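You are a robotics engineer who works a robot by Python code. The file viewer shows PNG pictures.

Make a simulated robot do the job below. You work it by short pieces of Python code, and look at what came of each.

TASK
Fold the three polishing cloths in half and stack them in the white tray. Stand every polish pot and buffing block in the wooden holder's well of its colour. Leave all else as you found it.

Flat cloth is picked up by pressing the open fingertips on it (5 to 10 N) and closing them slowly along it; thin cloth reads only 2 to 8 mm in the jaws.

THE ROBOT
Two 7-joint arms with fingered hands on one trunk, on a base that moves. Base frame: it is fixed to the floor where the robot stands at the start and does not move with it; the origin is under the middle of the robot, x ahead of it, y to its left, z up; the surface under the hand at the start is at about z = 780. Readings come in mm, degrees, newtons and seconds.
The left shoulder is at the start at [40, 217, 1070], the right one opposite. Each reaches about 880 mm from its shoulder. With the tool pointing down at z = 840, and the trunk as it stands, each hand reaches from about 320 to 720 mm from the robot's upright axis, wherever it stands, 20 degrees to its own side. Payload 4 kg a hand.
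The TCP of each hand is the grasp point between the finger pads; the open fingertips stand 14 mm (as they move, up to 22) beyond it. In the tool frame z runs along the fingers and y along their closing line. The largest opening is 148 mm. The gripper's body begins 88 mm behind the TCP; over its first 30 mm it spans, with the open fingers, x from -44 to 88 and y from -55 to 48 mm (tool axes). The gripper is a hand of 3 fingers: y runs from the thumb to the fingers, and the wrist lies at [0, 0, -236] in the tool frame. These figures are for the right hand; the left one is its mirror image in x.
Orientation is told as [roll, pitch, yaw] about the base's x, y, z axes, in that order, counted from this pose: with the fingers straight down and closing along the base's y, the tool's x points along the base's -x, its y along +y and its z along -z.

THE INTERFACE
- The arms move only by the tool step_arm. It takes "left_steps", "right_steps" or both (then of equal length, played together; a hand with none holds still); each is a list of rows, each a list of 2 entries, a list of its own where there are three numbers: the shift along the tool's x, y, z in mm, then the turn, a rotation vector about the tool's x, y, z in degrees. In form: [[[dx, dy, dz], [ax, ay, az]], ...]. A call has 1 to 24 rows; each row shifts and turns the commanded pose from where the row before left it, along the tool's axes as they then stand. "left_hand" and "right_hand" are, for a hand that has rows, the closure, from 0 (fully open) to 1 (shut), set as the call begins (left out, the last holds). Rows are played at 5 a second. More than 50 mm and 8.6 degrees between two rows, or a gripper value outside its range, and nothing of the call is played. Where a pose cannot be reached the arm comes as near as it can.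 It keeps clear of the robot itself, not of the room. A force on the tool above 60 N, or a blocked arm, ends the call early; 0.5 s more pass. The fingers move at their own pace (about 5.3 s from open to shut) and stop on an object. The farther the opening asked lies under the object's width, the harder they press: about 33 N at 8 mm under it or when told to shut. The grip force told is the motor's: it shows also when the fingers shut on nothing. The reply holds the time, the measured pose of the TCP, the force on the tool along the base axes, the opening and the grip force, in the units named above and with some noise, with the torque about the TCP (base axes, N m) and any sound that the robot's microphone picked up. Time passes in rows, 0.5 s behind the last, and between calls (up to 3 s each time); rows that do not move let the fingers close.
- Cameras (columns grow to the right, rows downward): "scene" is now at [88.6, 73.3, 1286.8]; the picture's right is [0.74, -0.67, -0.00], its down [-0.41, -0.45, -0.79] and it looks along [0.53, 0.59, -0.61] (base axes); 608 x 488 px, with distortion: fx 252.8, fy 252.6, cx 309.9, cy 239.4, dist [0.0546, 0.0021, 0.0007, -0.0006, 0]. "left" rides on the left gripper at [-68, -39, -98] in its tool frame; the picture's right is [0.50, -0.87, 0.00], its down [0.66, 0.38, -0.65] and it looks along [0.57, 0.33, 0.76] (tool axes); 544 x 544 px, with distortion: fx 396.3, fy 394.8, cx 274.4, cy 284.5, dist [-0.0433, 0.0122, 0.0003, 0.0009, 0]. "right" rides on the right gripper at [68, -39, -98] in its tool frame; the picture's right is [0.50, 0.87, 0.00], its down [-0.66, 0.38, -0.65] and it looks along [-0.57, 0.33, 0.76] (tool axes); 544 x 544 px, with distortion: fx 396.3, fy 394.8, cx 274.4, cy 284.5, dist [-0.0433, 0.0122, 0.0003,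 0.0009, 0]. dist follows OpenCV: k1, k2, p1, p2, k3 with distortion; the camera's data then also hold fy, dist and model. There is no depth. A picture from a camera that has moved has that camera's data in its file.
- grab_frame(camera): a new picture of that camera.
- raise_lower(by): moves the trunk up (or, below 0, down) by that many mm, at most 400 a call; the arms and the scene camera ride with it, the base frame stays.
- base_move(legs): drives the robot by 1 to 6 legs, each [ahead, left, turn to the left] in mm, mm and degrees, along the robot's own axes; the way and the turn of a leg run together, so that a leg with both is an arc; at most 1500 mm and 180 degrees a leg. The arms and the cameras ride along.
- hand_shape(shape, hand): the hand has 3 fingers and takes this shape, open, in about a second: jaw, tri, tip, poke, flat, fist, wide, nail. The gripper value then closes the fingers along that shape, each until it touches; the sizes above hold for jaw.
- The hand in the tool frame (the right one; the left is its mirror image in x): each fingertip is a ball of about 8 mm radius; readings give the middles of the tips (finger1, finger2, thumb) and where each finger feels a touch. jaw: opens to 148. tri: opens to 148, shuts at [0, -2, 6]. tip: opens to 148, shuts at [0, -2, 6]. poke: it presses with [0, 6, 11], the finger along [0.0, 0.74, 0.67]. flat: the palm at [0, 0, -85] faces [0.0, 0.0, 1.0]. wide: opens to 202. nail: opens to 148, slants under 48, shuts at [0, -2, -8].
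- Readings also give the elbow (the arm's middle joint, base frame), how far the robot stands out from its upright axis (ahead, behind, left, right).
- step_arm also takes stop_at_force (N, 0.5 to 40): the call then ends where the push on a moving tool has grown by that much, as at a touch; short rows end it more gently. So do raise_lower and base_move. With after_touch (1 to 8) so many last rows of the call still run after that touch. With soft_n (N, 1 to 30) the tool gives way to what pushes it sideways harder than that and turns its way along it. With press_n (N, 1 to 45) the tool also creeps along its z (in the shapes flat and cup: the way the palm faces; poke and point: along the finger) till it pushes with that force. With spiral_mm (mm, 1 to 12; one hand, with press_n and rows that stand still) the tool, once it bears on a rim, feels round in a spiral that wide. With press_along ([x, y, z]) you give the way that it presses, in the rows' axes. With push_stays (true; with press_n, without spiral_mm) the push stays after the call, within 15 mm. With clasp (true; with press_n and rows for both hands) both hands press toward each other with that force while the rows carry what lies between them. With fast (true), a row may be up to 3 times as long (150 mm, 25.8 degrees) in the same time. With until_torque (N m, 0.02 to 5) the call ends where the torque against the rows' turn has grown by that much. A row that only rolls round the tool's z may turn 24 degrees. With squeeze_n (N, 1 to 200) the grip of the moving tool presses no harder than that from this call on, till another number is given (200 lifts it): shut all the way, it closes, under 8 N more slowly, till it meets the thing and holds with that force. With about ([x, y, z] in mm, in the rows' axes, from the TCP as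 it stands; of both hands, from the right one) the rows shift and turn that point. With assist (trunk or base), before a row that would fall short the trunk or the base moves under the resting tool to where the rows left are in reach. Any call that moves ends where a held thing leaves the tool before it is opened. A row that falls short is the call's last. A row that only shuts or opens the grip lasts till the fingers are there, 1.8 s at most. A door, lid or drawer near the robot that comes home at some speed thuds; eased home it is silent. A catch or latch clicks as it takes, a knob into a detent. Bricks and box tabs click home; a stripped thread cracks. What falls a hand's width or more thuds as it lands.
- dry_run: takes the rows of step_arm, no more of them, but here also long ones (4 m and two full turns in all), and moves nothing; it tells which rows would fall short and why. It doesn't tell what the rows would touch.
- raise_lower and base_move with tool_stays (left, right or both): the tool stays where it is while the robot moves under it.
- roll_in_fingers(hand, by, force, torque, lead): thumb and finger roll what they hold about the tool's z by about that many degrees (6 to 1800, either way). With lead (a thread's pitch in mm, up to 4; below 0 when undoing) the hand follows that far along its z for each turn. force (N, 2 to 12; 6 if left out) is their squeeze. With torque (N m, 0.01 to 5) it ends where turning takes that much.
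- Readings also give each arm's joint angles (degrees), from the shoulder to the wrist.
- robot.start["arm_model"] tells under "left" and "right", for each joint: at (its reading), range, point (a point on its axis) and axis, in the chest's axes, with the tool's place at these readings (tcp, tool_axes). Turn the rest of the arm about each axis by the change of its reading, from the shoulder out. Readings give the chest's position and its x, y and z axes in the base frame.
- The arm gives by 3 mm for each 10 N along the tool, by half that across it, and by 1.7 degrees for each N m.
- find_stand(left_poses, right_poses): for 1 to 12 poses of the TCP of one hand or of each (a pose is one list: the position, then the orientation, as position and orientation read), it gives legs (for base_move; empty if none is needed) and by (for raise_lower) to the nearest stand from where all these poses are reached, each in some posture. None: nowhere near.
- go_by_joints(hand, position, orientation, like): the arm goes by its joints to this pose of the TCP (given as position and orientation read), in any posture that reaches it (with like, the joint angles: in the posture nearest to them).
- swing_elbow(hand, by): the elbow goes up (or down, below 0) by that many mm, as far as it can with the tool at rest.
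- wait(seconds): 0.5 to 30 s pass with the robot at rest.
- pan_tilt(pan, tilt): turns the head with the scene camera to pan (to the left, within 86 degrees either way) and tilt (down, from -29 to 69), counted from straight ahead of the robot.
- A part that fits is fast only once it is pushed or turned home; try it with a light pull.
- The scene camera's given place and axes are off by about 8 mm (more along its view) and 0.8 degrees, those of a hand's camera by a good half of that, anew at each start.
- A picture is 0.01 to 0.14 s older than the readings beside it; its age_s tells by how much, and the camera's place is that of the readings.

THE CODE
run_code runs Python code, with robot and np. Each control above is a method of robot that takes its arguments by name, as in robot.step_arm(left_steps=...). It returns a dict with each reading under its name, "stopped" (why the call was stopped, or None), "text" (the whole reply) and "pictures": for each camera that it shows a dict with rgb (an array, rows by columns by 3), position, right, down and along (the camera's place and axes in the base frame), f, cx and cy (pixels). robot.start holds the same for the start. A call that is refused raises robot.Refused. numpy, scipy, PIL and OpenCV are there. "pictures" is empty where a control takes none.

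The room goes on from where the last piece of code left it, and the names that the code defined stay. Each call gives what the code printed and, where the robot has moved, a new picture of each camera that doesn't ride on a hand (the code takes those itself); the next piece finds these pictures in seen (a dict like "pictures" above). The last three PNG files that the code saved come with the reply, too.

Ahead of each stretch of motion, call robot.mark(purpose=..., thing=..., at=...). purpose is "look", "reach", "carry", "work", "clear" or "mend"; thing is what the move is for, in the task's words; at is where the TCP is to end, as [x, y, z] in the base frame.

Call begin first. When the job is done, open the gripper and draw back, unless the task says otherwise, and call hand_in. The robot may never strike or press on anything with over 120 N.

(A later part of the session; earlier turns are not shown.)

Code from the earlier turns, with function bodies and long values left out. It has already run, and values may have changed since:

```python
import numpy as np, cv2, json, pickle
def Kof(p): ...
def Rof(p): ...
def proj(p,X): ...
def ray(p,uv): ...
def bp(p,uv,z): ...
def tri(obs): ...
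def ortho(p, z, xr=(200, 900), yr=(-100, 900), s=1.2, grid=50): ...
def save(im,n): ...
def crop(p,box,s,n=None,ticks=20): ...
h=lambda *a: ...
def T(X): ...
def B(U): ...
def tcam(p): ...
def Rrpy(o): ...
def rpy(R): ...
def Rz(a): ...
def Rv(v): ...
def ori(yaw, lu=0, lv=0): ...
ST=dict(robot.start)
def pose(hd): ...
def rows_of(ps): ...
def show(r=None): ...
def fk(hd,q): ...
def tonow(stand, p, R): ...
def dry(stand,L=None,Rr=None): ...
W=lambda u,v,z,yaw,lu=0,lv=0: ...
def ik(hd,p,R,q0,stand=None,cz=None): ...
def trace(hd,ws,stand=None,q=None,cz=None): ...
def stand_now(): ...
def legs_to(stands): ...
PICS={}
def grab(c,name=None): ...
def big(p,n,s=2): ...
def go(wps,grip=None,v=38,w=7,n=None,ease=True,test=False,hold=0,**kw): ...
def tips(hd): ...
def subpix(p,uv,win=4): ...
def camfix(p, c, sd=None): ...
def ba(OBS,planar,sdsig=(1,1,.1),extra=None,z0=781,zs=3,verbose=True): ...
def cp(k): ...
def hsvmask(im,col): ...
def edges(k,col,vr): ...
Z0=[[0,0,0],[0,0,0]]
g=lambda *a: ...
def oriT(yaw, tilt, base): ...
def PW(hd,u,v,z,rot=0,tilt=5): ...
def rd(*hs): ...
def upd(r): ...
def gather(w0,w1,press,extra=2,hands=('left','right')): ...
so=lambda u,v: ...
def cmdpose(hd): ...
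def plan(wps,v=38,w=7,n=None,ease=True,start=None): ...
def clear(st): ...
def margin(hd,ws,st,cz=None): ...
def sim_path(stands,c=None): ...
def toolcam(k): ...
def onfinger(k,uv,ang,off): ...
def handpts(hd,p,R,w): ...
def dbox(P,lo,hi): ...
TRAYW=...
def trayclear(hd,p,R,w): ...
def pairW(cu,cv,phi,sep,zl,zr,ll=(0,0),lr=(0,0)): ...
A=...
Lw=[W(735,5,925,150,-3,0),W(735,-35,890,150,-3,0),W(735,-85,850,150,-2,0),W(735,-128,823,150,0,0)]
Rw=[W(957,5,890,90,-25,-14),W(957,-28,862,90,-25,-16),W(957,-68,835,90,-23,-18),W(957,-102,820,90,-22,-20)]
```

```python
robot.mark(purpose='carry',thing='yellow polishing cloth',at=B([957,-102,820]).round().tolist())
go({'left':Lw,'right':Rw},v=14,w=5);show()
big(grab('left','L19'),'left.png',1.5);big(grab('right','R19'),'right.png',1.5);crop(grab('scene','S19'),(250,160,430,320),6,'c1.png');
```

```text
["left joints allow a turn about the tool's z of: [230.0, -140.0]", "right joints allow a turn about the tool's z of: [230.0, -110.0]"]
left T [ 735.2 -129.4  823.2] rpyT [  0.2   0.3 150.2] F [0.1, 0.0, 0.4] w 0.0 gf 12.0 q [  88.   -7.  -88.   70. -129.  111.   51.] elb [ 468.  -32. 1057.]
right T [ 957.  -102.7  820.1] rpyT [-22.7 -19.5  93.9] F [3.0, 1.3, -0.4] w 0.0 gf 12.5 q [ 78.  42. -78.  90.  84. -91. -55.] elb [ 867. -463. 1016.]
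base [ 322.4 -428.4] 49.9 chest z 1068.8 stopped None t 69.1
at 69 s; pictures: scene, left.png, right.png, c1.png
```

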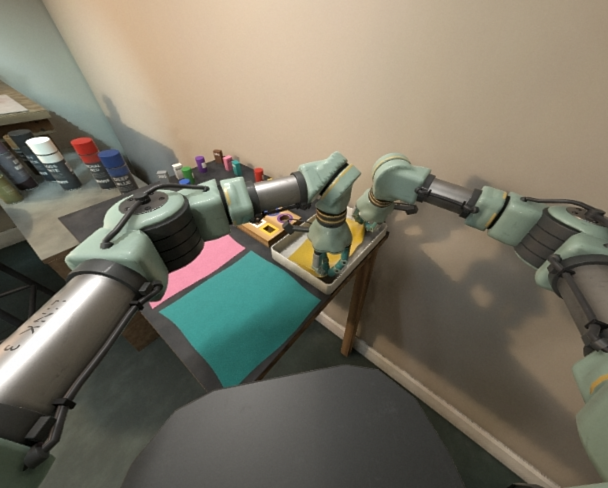

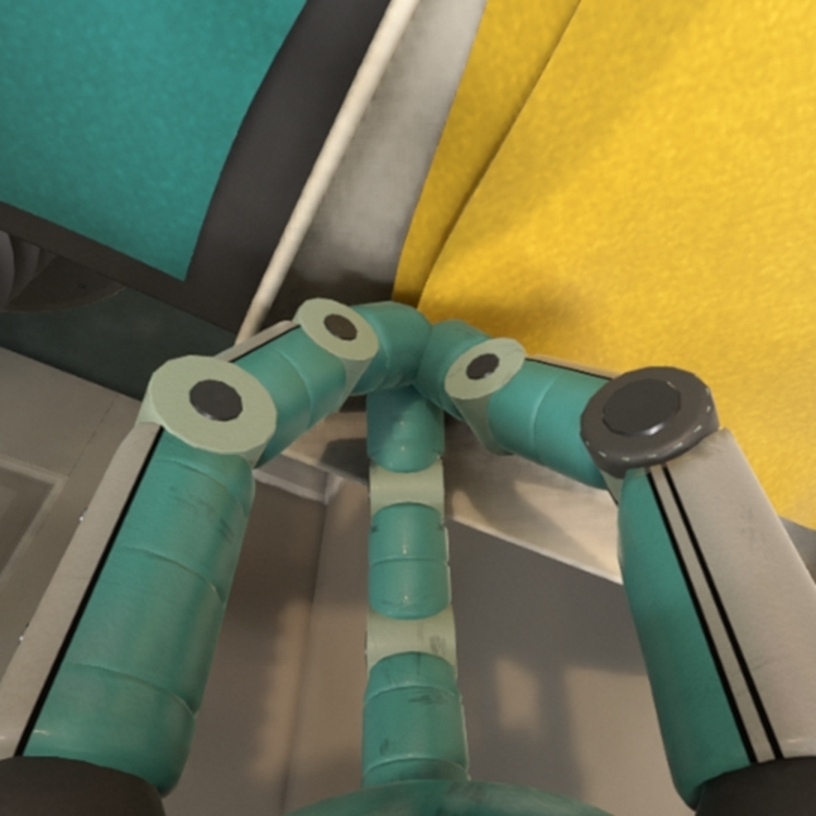

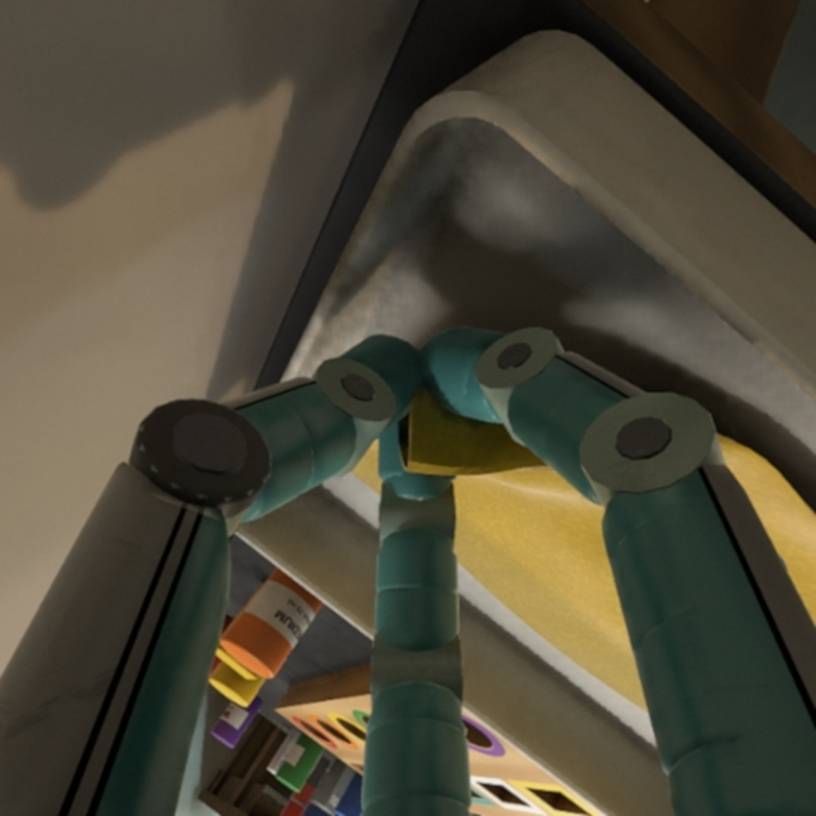

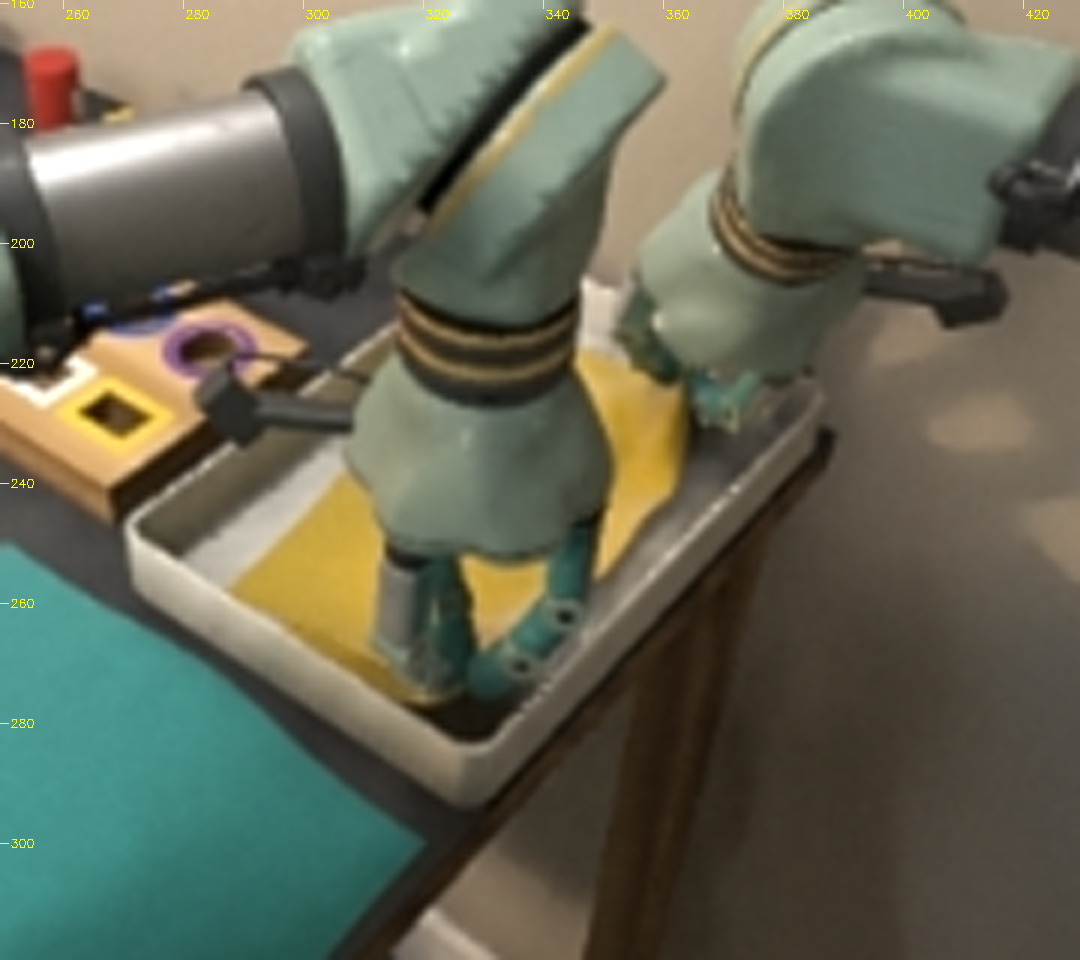

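```python
Lr=[W(735,-130,826,150),W(733,-134,840,150),W(728,-134,880,145)]
Rr=[W(955,-108,823,90,-23,-16),W(953,-130,830,90,-24,-5),W(940,-142,875,88,-22,-3)]
for a,b in zip(Lr,Rr): print(trayclear('left',*a,20),trayclear('right',*b,22))
robot.mark(purpose='clear',thing='yellow polishing cloth',at=B([940,-142,875]).round().tolist())
go({'left':Lr[:1],'right':Rr[:1]},grip={'left':1-20/148,'right':1-22/148},n=4,ease=False);rd()
big(grab('left','L20'),'left.png',1.2);big(grab('right','R20'),'right.png',1.2);crop(grab('scene','S20'),(250,160,430,320),5,'c1.png');
```

```text
(np.float64(5.1), np.float64(206.0), np.float64(811.7)) (np.float64(6.3), np.float64(9.2), np.float64(801.3))
(np.float64(13.4), np.float64(208.0), np.float64(825.7)) (np.float64(3.2), np.float64(12.4), np.float64(811.0))
(np.float64(49.4), np.float64(213.0), np.float64(865.7)) (np.float64(39.8), np.float64(23.5), np.float64(856.6))
["left joints allow a turn about the tool's z of: [230.0, -140.0]", "right joints allow a turn about the tool's z of: [220.0, -120.0]"]
left [ 735.4 -130.2  826.8] F [ 0.2 -0.4  0.2] tq [0.06, 0.04, -0.01] w 20.2 gf 0.0 tips [[-15.9, 9.1, 5.6], [16.2, 8.3, 5.1], [-0.1, -18.6, 6.5]] touch None
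right [ 956.1 -107.7  822.7] F [ 2.3 -0.2  0. ] tq [0.04, 0.32, 0.1] w 23.2 gf 0.0 tips [[17.3, 8.9, 6.0], [-17.2, 8.8, 5.8], [0.0, -18.7, 5.4]] touch None
at 70 s; pictures: scene, left.png, right.png, c1.png
```

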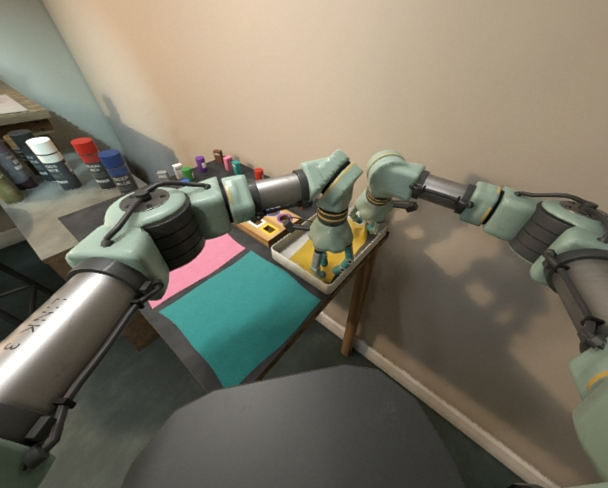

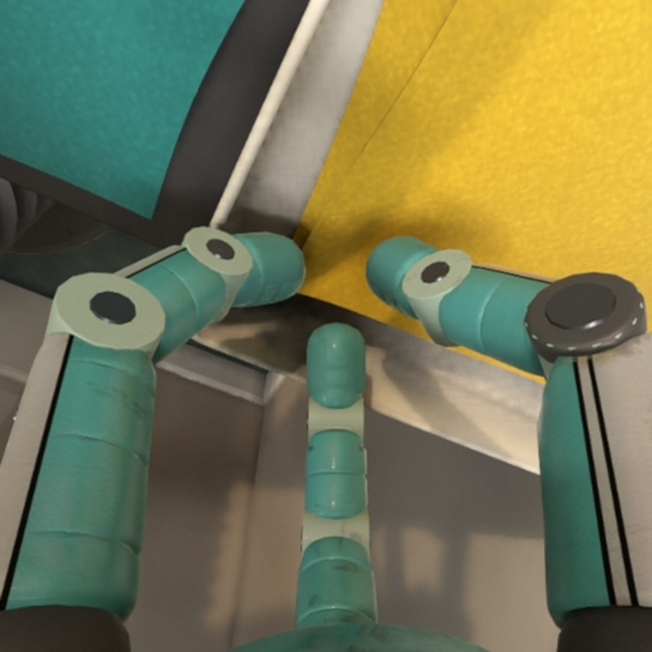

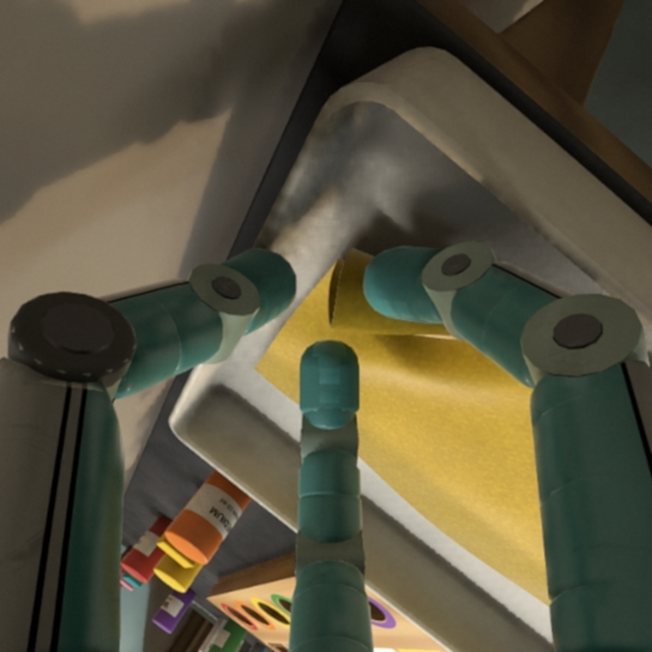

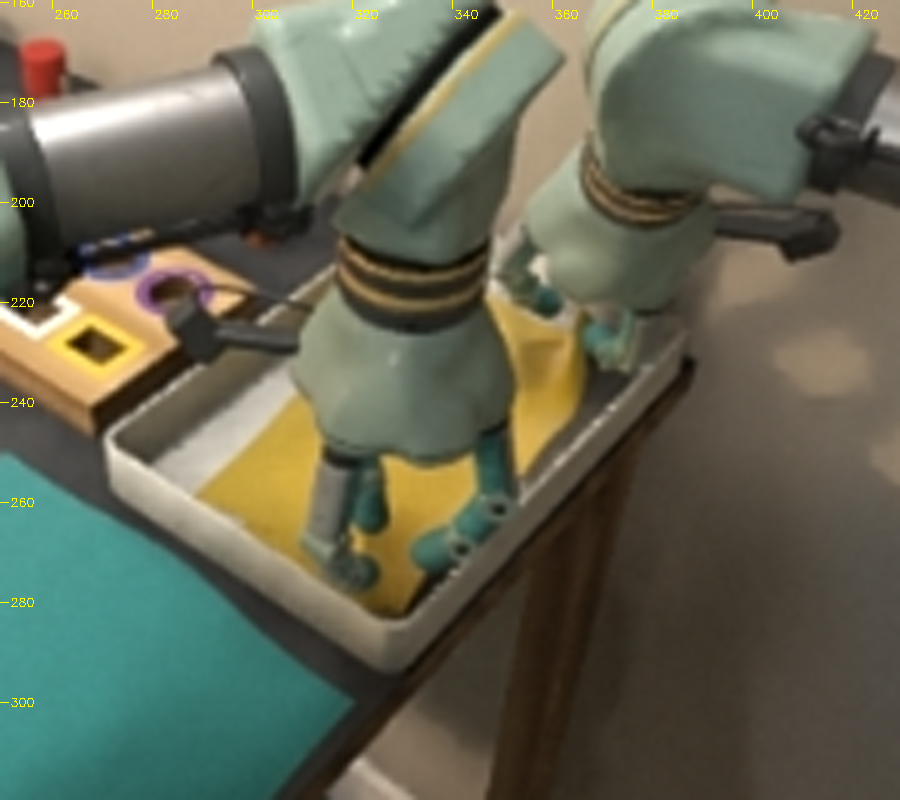

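```python
R20,S20=cp('R20'),cp('S20');k=lambda *a:(np.array(a,float)+.5)/1.2-.5
print(tips('right'))
print(T(tri([(R20,k(331,328)),(S20,(365.5,223.5))])[0]),T(tri([(R20,k(352,250)),(S20,(366.5,228))])[0]))
for z in (785,800,810,820): print(z,T(bp(R20,[k(331,328),k(335,265),k(352,250),k(256,368),k(440,338)],z))[:,:2].round().tolist())
crop(PICS['R20'],(200,170,450,340),4,'c1.png');crop(PICS['S20'],(335,200,395,260),15,'c2.png',10);
```

```text
[[ 951.1 -122.2  809.3]
 [ 949.3  -89.1  818.8]
 [ 975.4 -107.3  825.1]]
[ 954.5 -105.5  815.6] [ 965.4 -107.5  789.6]
785 [[955.0, -64.0], [968.0, -90.0], [966.0, -100.0], [969.0, -8.0], [925.0, -95.0]]
800 [[955.0, -81.0], [967.0, -104.0], [966.0, -112.0], [968.0, -32.0], [929.0, -108.0]]
810 [[956.0, -92.0], [966.0, -113.0], [965.0, -121.0], [967.0, -47.0], [932.0, -117.0]]
820 [[956.0, -103.0], [965.0, -122.0], [964.0, -129.0], [966.0, -63.0], [935.0, -126.0]]
at 70 s; pictures: c1.png, c2.png
```

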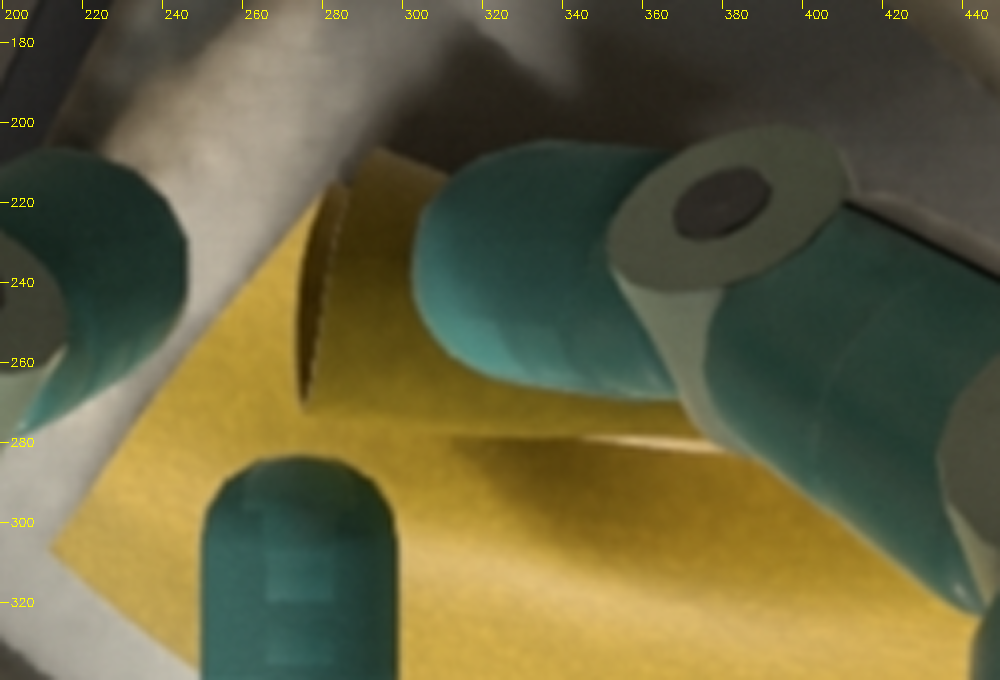

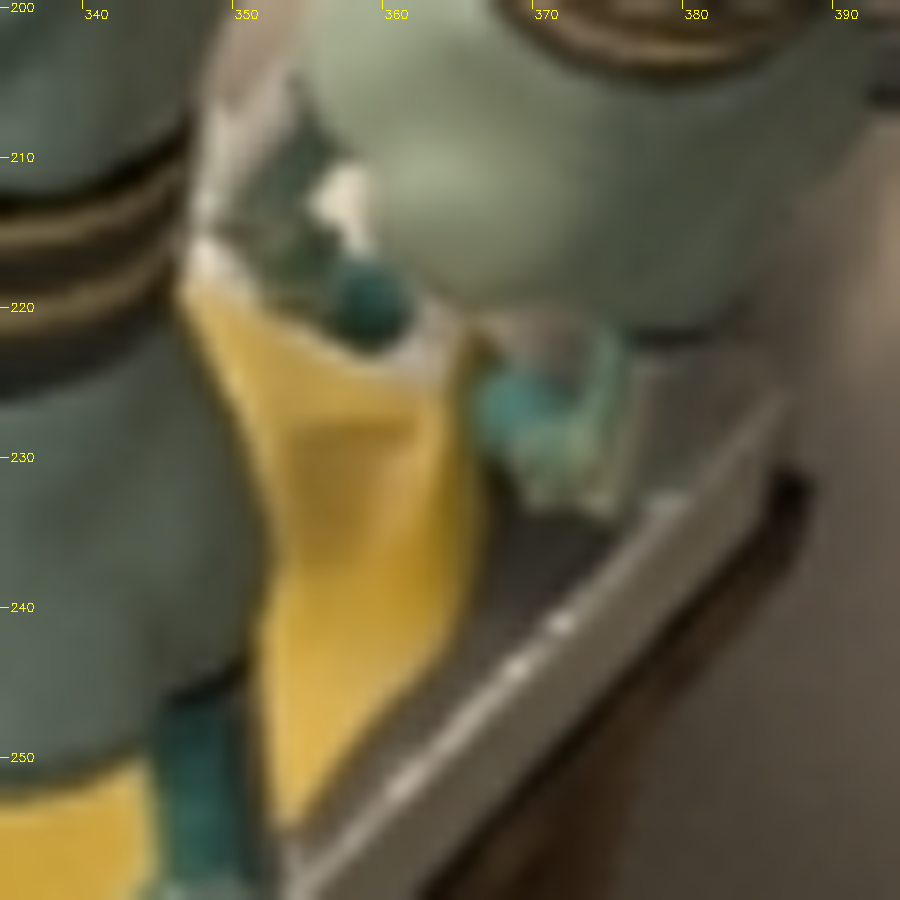

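```python
Lr=[W(734,-132,840,150),W(730,-130,860,148),W(715,-115,900,140)]
Rr=[W(949,-125,828,90,-23,-3),W(940,-146,846,90,-23,-2),W(905,-160,895,80,-18,0)]
pl=plan({'left':Lr,'right':Rr},v=14,w=5);print(min(trayclear('right',*x,23)[0] for x in pl['right']),min(trayclear('left',*x,20)[0] for x in pl['left']))
robot.mark(purpose='clear',thing='yellow polishing cloth',at=B([905,-160,895]).round().tolist())
go({'left':Lr,'right':Rr},v=14,w=5)
grab('right','R21');grab('left','L21')
wp={'left':[W(630,10,905,105),PW('left',554,97,850,-1.5)],'right':[W(740,-185,905,45,-6,2),PW('right',550,-168,850,-1.5)]}
go(wp,test=True)
robot.mark(purpose='reach',thing='teal polishing cloth',at=B([550,-168,798]).round().tolist())
go(wp,grip={'left':.32,'right':.32});show()
save(np.hstack([PICS['L21']['rgb'],PICS['R21']['rgb']]),'m.png')
grab('left','L22');grab('right','R22');save(np.hstack([PICS['L22']['rgb'],PICS['R22']['rgb']]),'m2.png')
crop(grab('scene','S22'),(250,160,430,320),6,'c1.png');
```

```text
4.5 6.0
["left joints allow a turn about the tool's z of: [210.0, -150.0]", "right joints allow a turn about the tool's z of: [220.0, -160.0]"]
14 rows: ok
["left joints allow a turn about the tool's z of: [120.0, -250.0]", "right joints allow a turn about the tool's z of: [140.0, -310.0]"]
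left T [554.2  96.7 849.5] rpyT [ 2.5 -4.3 58.2] F [-0.1, -0.3, 0.4] w 98.8 gf 0.0 q [  99.   30. -101.   92. -118.  101.  -52.] elb [ 274.   94. 1117.]
right T [ 550.5 -168.   849.5] rpyT [-5.2 -0.2 -1.4] F [-0.7, 0.0, -0.4] w 98.3 gf 0.1 q [ 111.   10. -110.  119.  130.  -82.   86.] elb [ 761. -297. 1190.]
base [ 322.4 -428.4] 49.9 chest z 1068.9 stopped None t 77.1
at 77 s; pictures: scene, m.png, m2.png, c1.png
```

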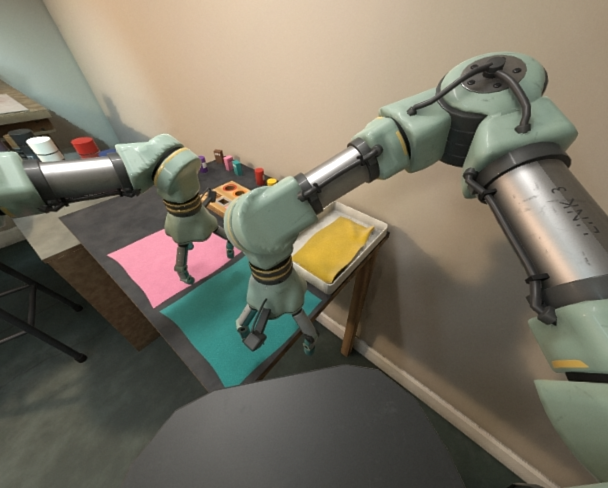

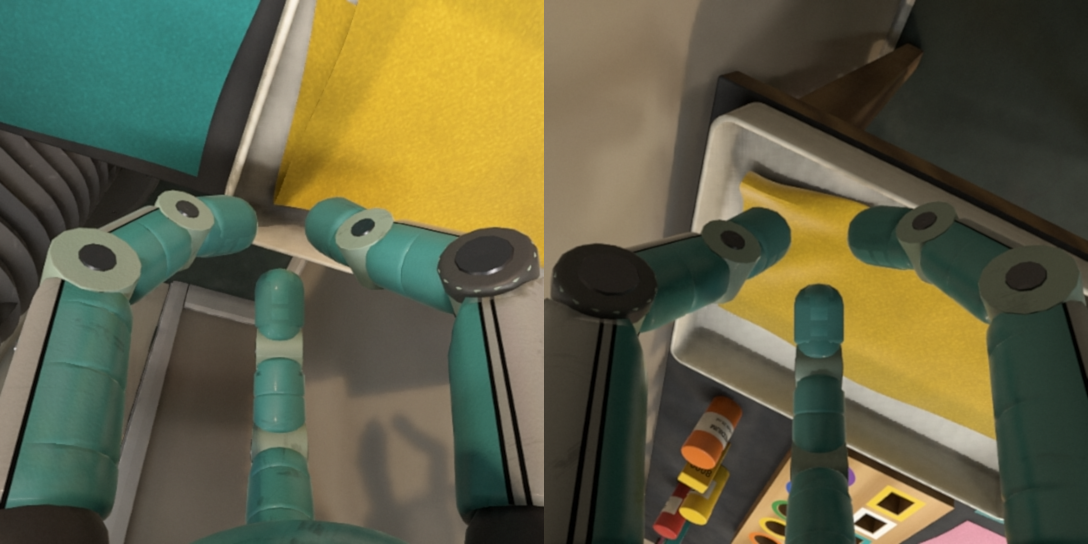

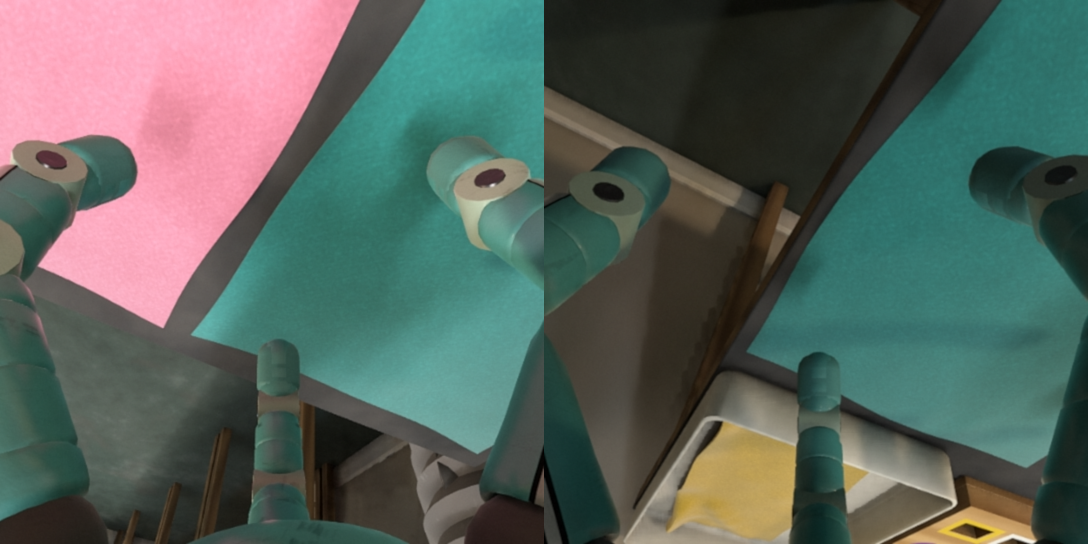

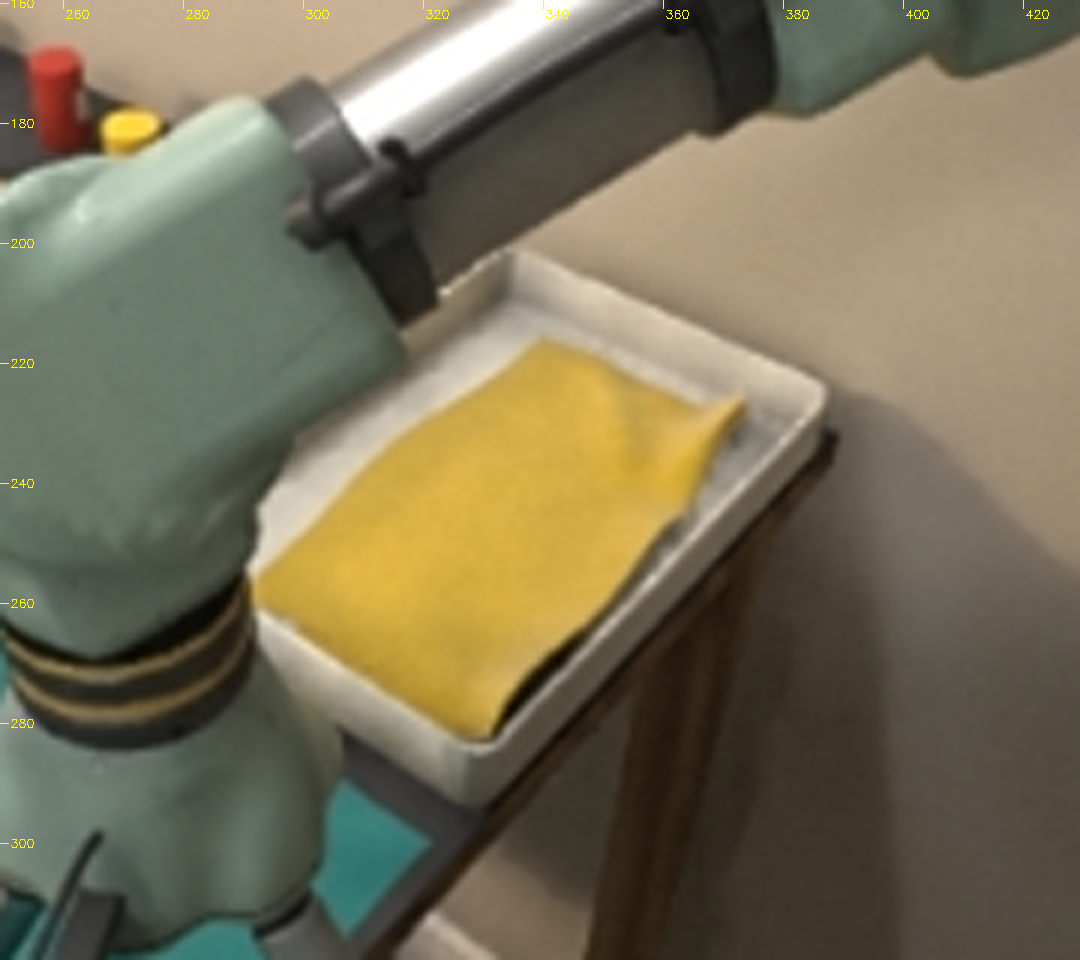

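```python
print('teal',T(bp(cp('L22'),[(191,335),(478,454)],780.4)),T(bp(cp('R22'),[(202,353),(485,468)],780.4)))
save(np.hstack([ortho(tcam(cp(k_)),786,(680,1010),(-190,50),s=2) for k_ in ('S22','L21','R21')]),'o1.png')
robot.mark(purpose='reach',thing='teal polishing cloth',at=B([550,-168,798]).round().tolist())
go({'left':[PW('left',554,97,802,-1.5)],'right':[PW('right',550,-168,802,-1.5)]},v=18)
upd(robot.step_arm(left_steps=[Z0]*3,right_steps=[Z0]*3,press_n=5));rd()
robot.mark(purpose='work',thing='teal polishing cloth',at=B([550,-152,798]).round().tolist())
gather(99,34,5,extra=1);rd();print(ST['stopped'])
grab('left','L23');grab('right','R23');save(np.hstack([crop(PICS[k_],(130,120,544,470),1.6) for k_ in ('L23','R23')]),'m2.png')
crop(grab('scene','S23'),(140,220,340,400),5,'c1.png');
```

```text
teal [[ 427.4   96.7  780.4]
 [ 425.9 -152.3  780.4]] [[ 678.3 -157.4  780.4]
 [ 678.5   92.1  780.4]]
["left joints allow a turn about the tool's z of: [130.0, -250.0]", "right joints allow a turn about the tool's z of: [130.0, -310.0]"]
left [553.9  97.2 799. ] F [ 0.1 -0.2  1.1] tq [0.01, 0.01, 0.0] w 99.1 gf 0.0 tips [[-49.2, 29.2, 6.5], [49.4, 29.1, 5.9], [-0.2, -57.7, 5.0]] touch None
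right [ 549.9 -168.7  797.9] F [0.5 0.4 4.8] tq [0.12, -0.03, -0.01] w 98.3 gf 0.0 tips [[50.5, 28.7, 6.5], [-50.7, 29.3, 5.4], [0.4, -57.7, 6.5]] touch [None, [-49.8, 34.0, 15.0], None]
left [554.5  82.4 795.4] F [0.6 2.7 5.9] tq [-0.03, -0.03, 0.01] w 20.4 gf 0.9 tips [[-13.3, 8.3, 5.9], [13.7, 8.9, 3.5], [-0.4, -14.1, 4.1]] touch None
right [ 549.4 -152.9  796.1] F [-0.8 -2.5  5.2] tq [0.05, 0.03, 0.05] w 33.3 gf 0.1 tips [[20.8, 11.4, 4.8], [-20.1, 11.5, 4.7], [-0.1, -25.4, 5.7]] touch None
None
at 83 s; pictures: scene, o1.png, m2.png, c1.png
```

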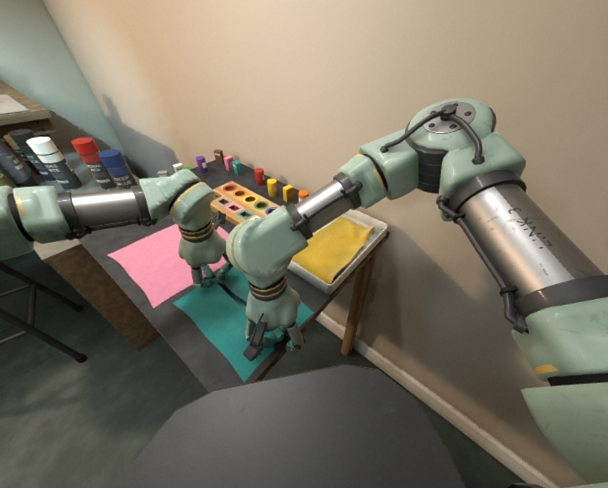

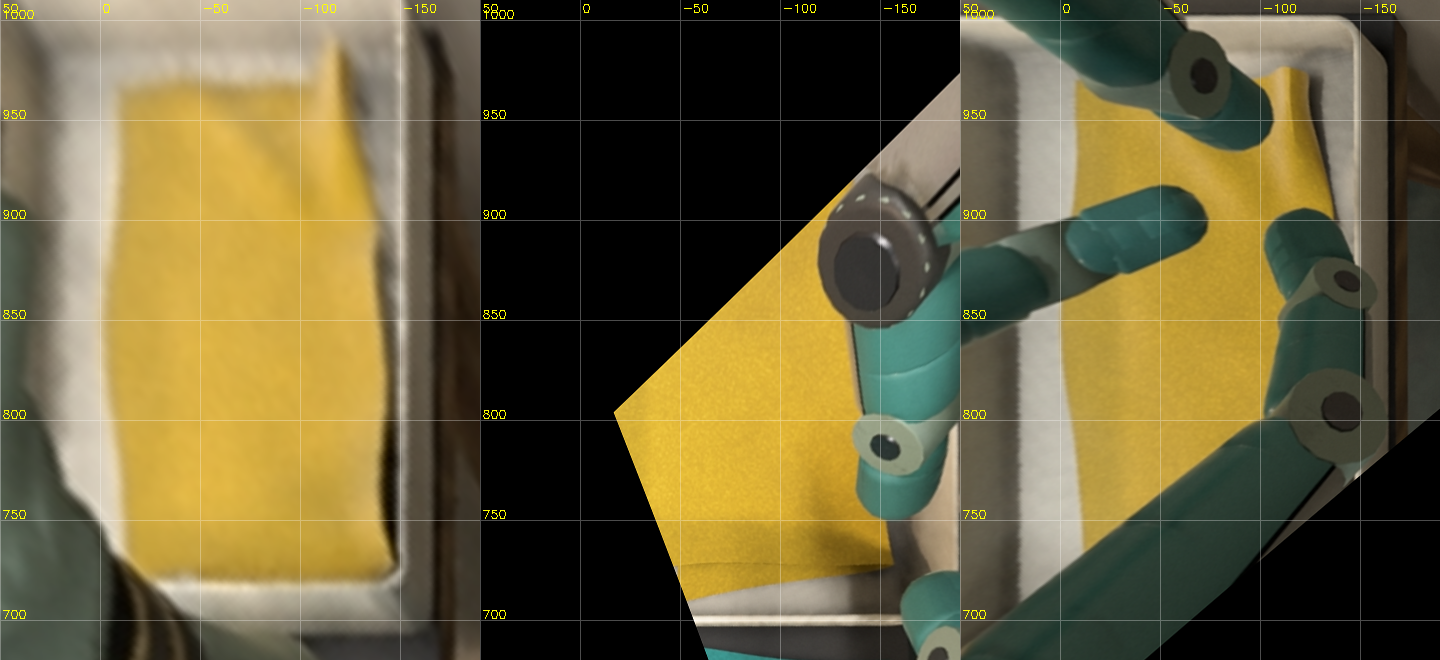

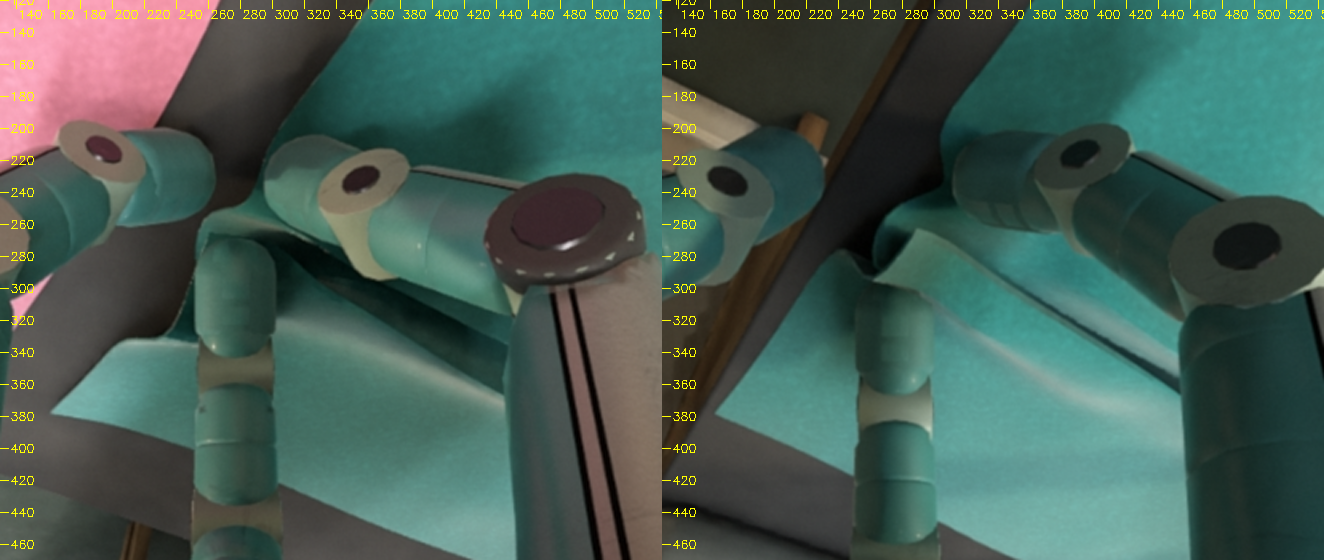

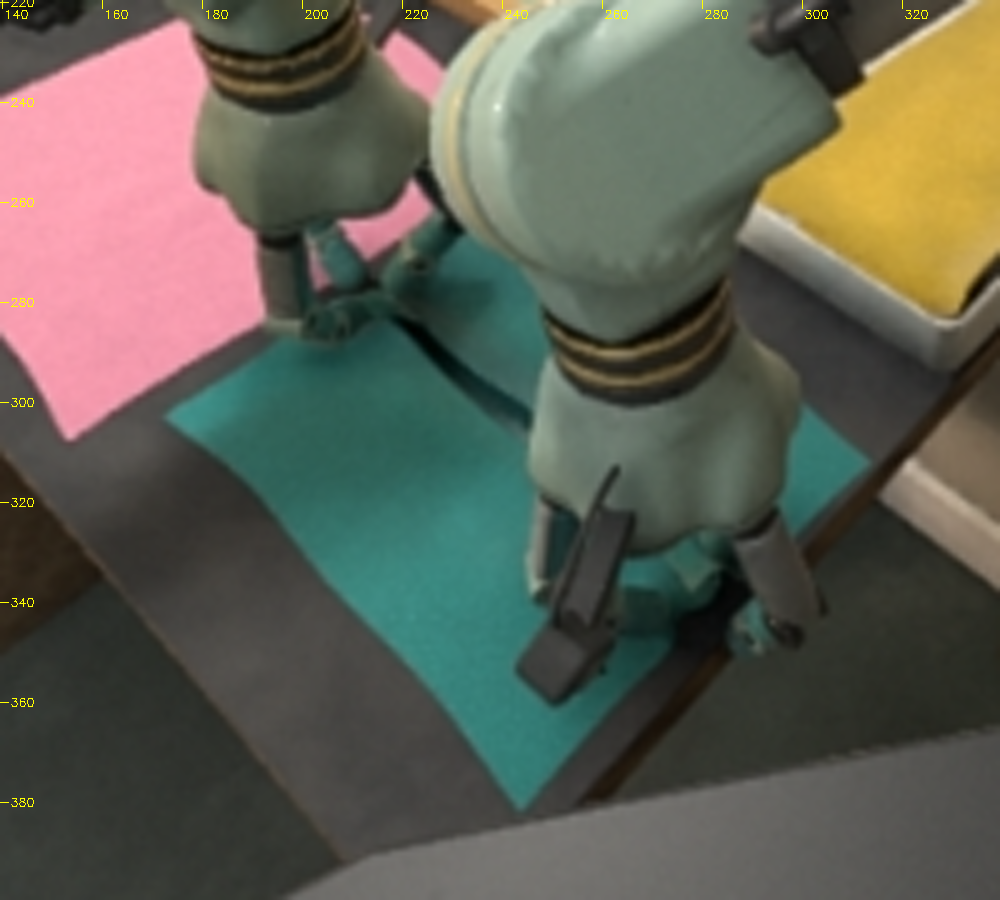

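```python
save(np.hstack([ortho(tcam(cp(k_)),781,(410,700),(-190,130),s=1.6) for k_ in ('S23','L23','R23')]),'o1.png')
crop(PICS['L23'],(130,150,460,420),3.3,'c1.png');crop(PICS['R23'],(130,150,460,420),3.3,'c2.png');
```

```text
at 83 s; pictures: o1.png, c1.png, c2.png
```

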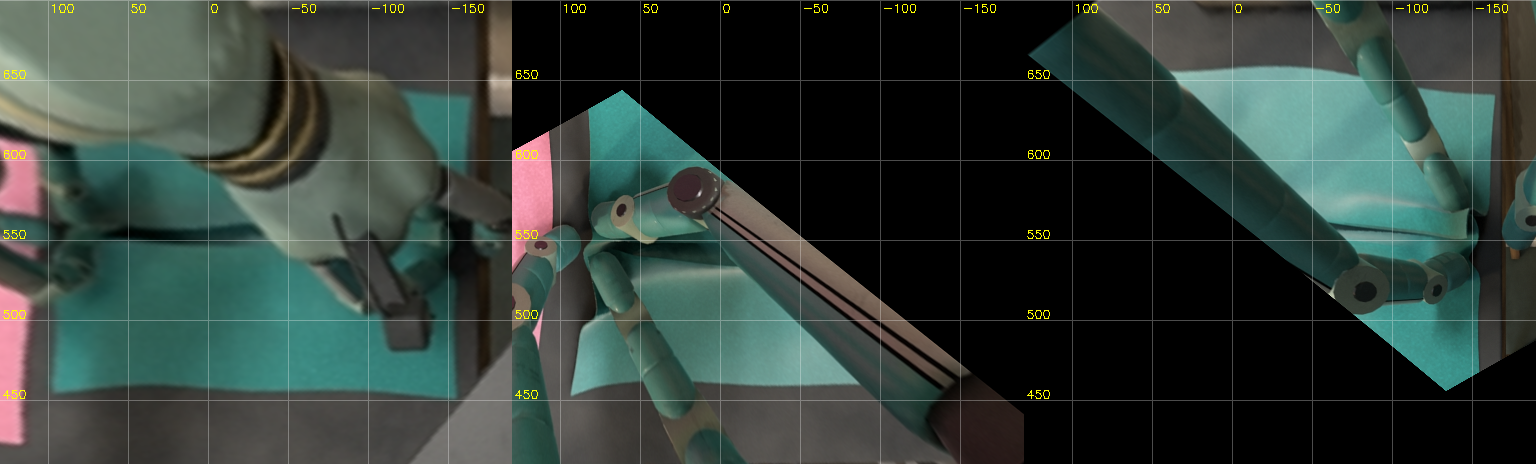

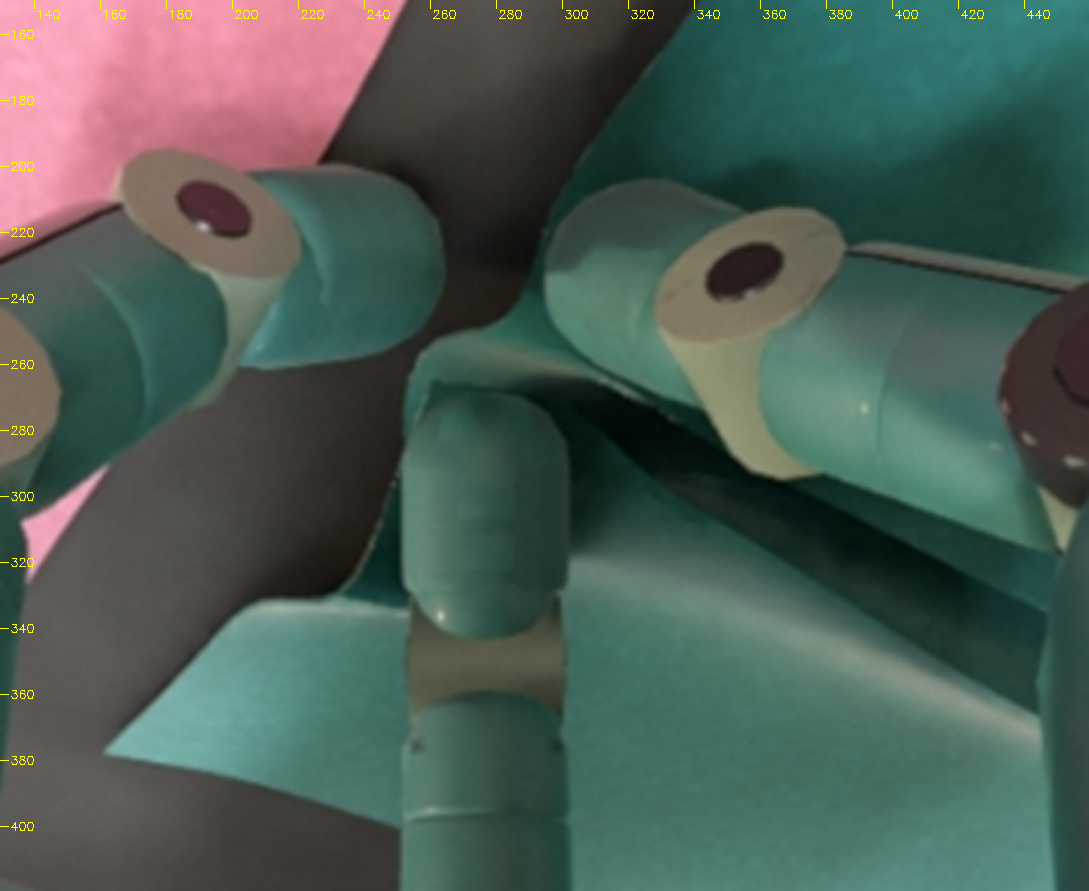

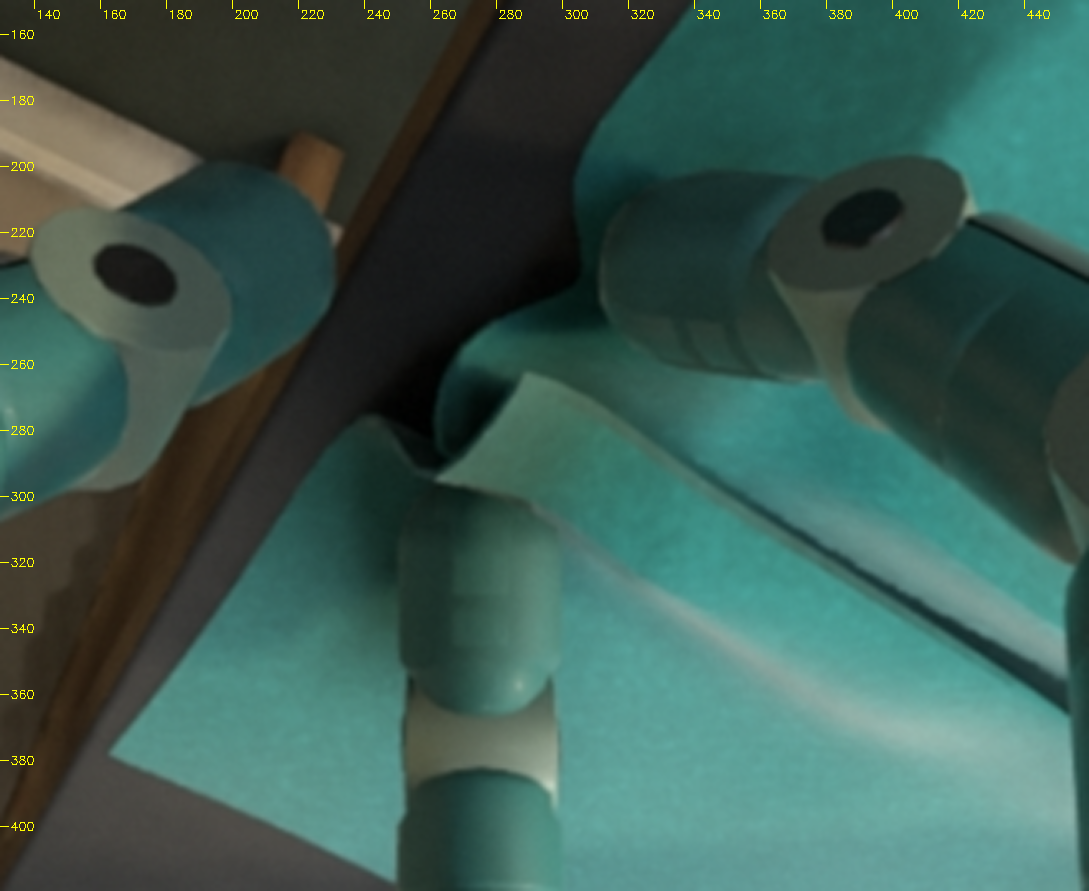

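```python
robot.mark(purpose='work',thing='teal polishing cloth',at=B([550,-143,940]).round().tolist())
go({'left':[PW('left',554,76,797,-1.5,2)],'right':[PW('right',550,-144,797,-1.5,2)]},grip={'left':1,'right':1},n=4,hold=7,squeeze_n=12);rd()
grab('left','L24');grab('right','R24');save(np.hstack([crop(PICS[k_],(130,120,544,470),1.6) for k_ in ('L24','R24')]),'m1.png')
go({'left':[PW('left',554,76,850,-1.5,1),PW('left',556,78,945,0,0)],'right':[PW('right',550,-144,850,-1.5,1),PW('right',556,-144,945,0,0)]},v=20);rd()
grab('left','L25');grab('right','R25');save(np.hstack([PICS[k_]['rgb'] for k_ in ('L25','R25')]),'m2.png')
crop(grab('scene','S25'),(110,170,330,370),5,'c1.png');
```

```text
["left joints allow a turn about the tool's z of: [130.0, -240.0]", "right joints allow a turn about the tool's z of: [130.0, -300.0]"]
left [554.   75.1 795.8] F [ 0.1 -0.   0.9] tq [-0.03, 0.03, 0.0] w 10.9 gf 12.1 tips [[-4.1, 2.2, 1.4], [7.3, 3.4, 1.7], [0.4, -8.3, 2.7]] touch None
right [ 550.7 -142.5  798. ] F [0.1 2.4 4.1] tq [0.01, 0.02, 0.04] w 2.0 gf 12.2 tips [[9.2, 6.0, 6.5], [-11.1, 3.3, 6.6], [-0.5, -9.1, 6.2]] touch None
STOPPED stopped in row 4 (left hand): the held thing left the tool; the commanded pose is now the measured one
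["left joints allow a turn about the tool's z of: [120.0, -250.0]", "right joints allow a turn about the tool's z of: [140.0, -310.0]", 'stopped in row 4 (left hand): the held thing left the tool; the commanded pose is now the measured one']
left [553.9  76.4 846.1] F [ 0.  -0.2 -0.3] tq [0.04, -0.0, -0.02] w 0.0 gf 0.1 tips [[-5.8, 4.0, 5.9], [8.2, 5.4, 6.2], [0.6, -9.5, 7.6]] touch None
right [ 550.1 -145.3  846.1] F [-0.5  1.  -0.1] tq [-0.14, -0.06, -0.04] w 1.7 gf 11.8 tips [[6.9, 5.7, 5.7], [-11.4, 2.9, 6.5], [0.2, -7.4, 6.2]] touch None
at 88 s; pictures: scene, m1.png, m2.png, c1.png
```

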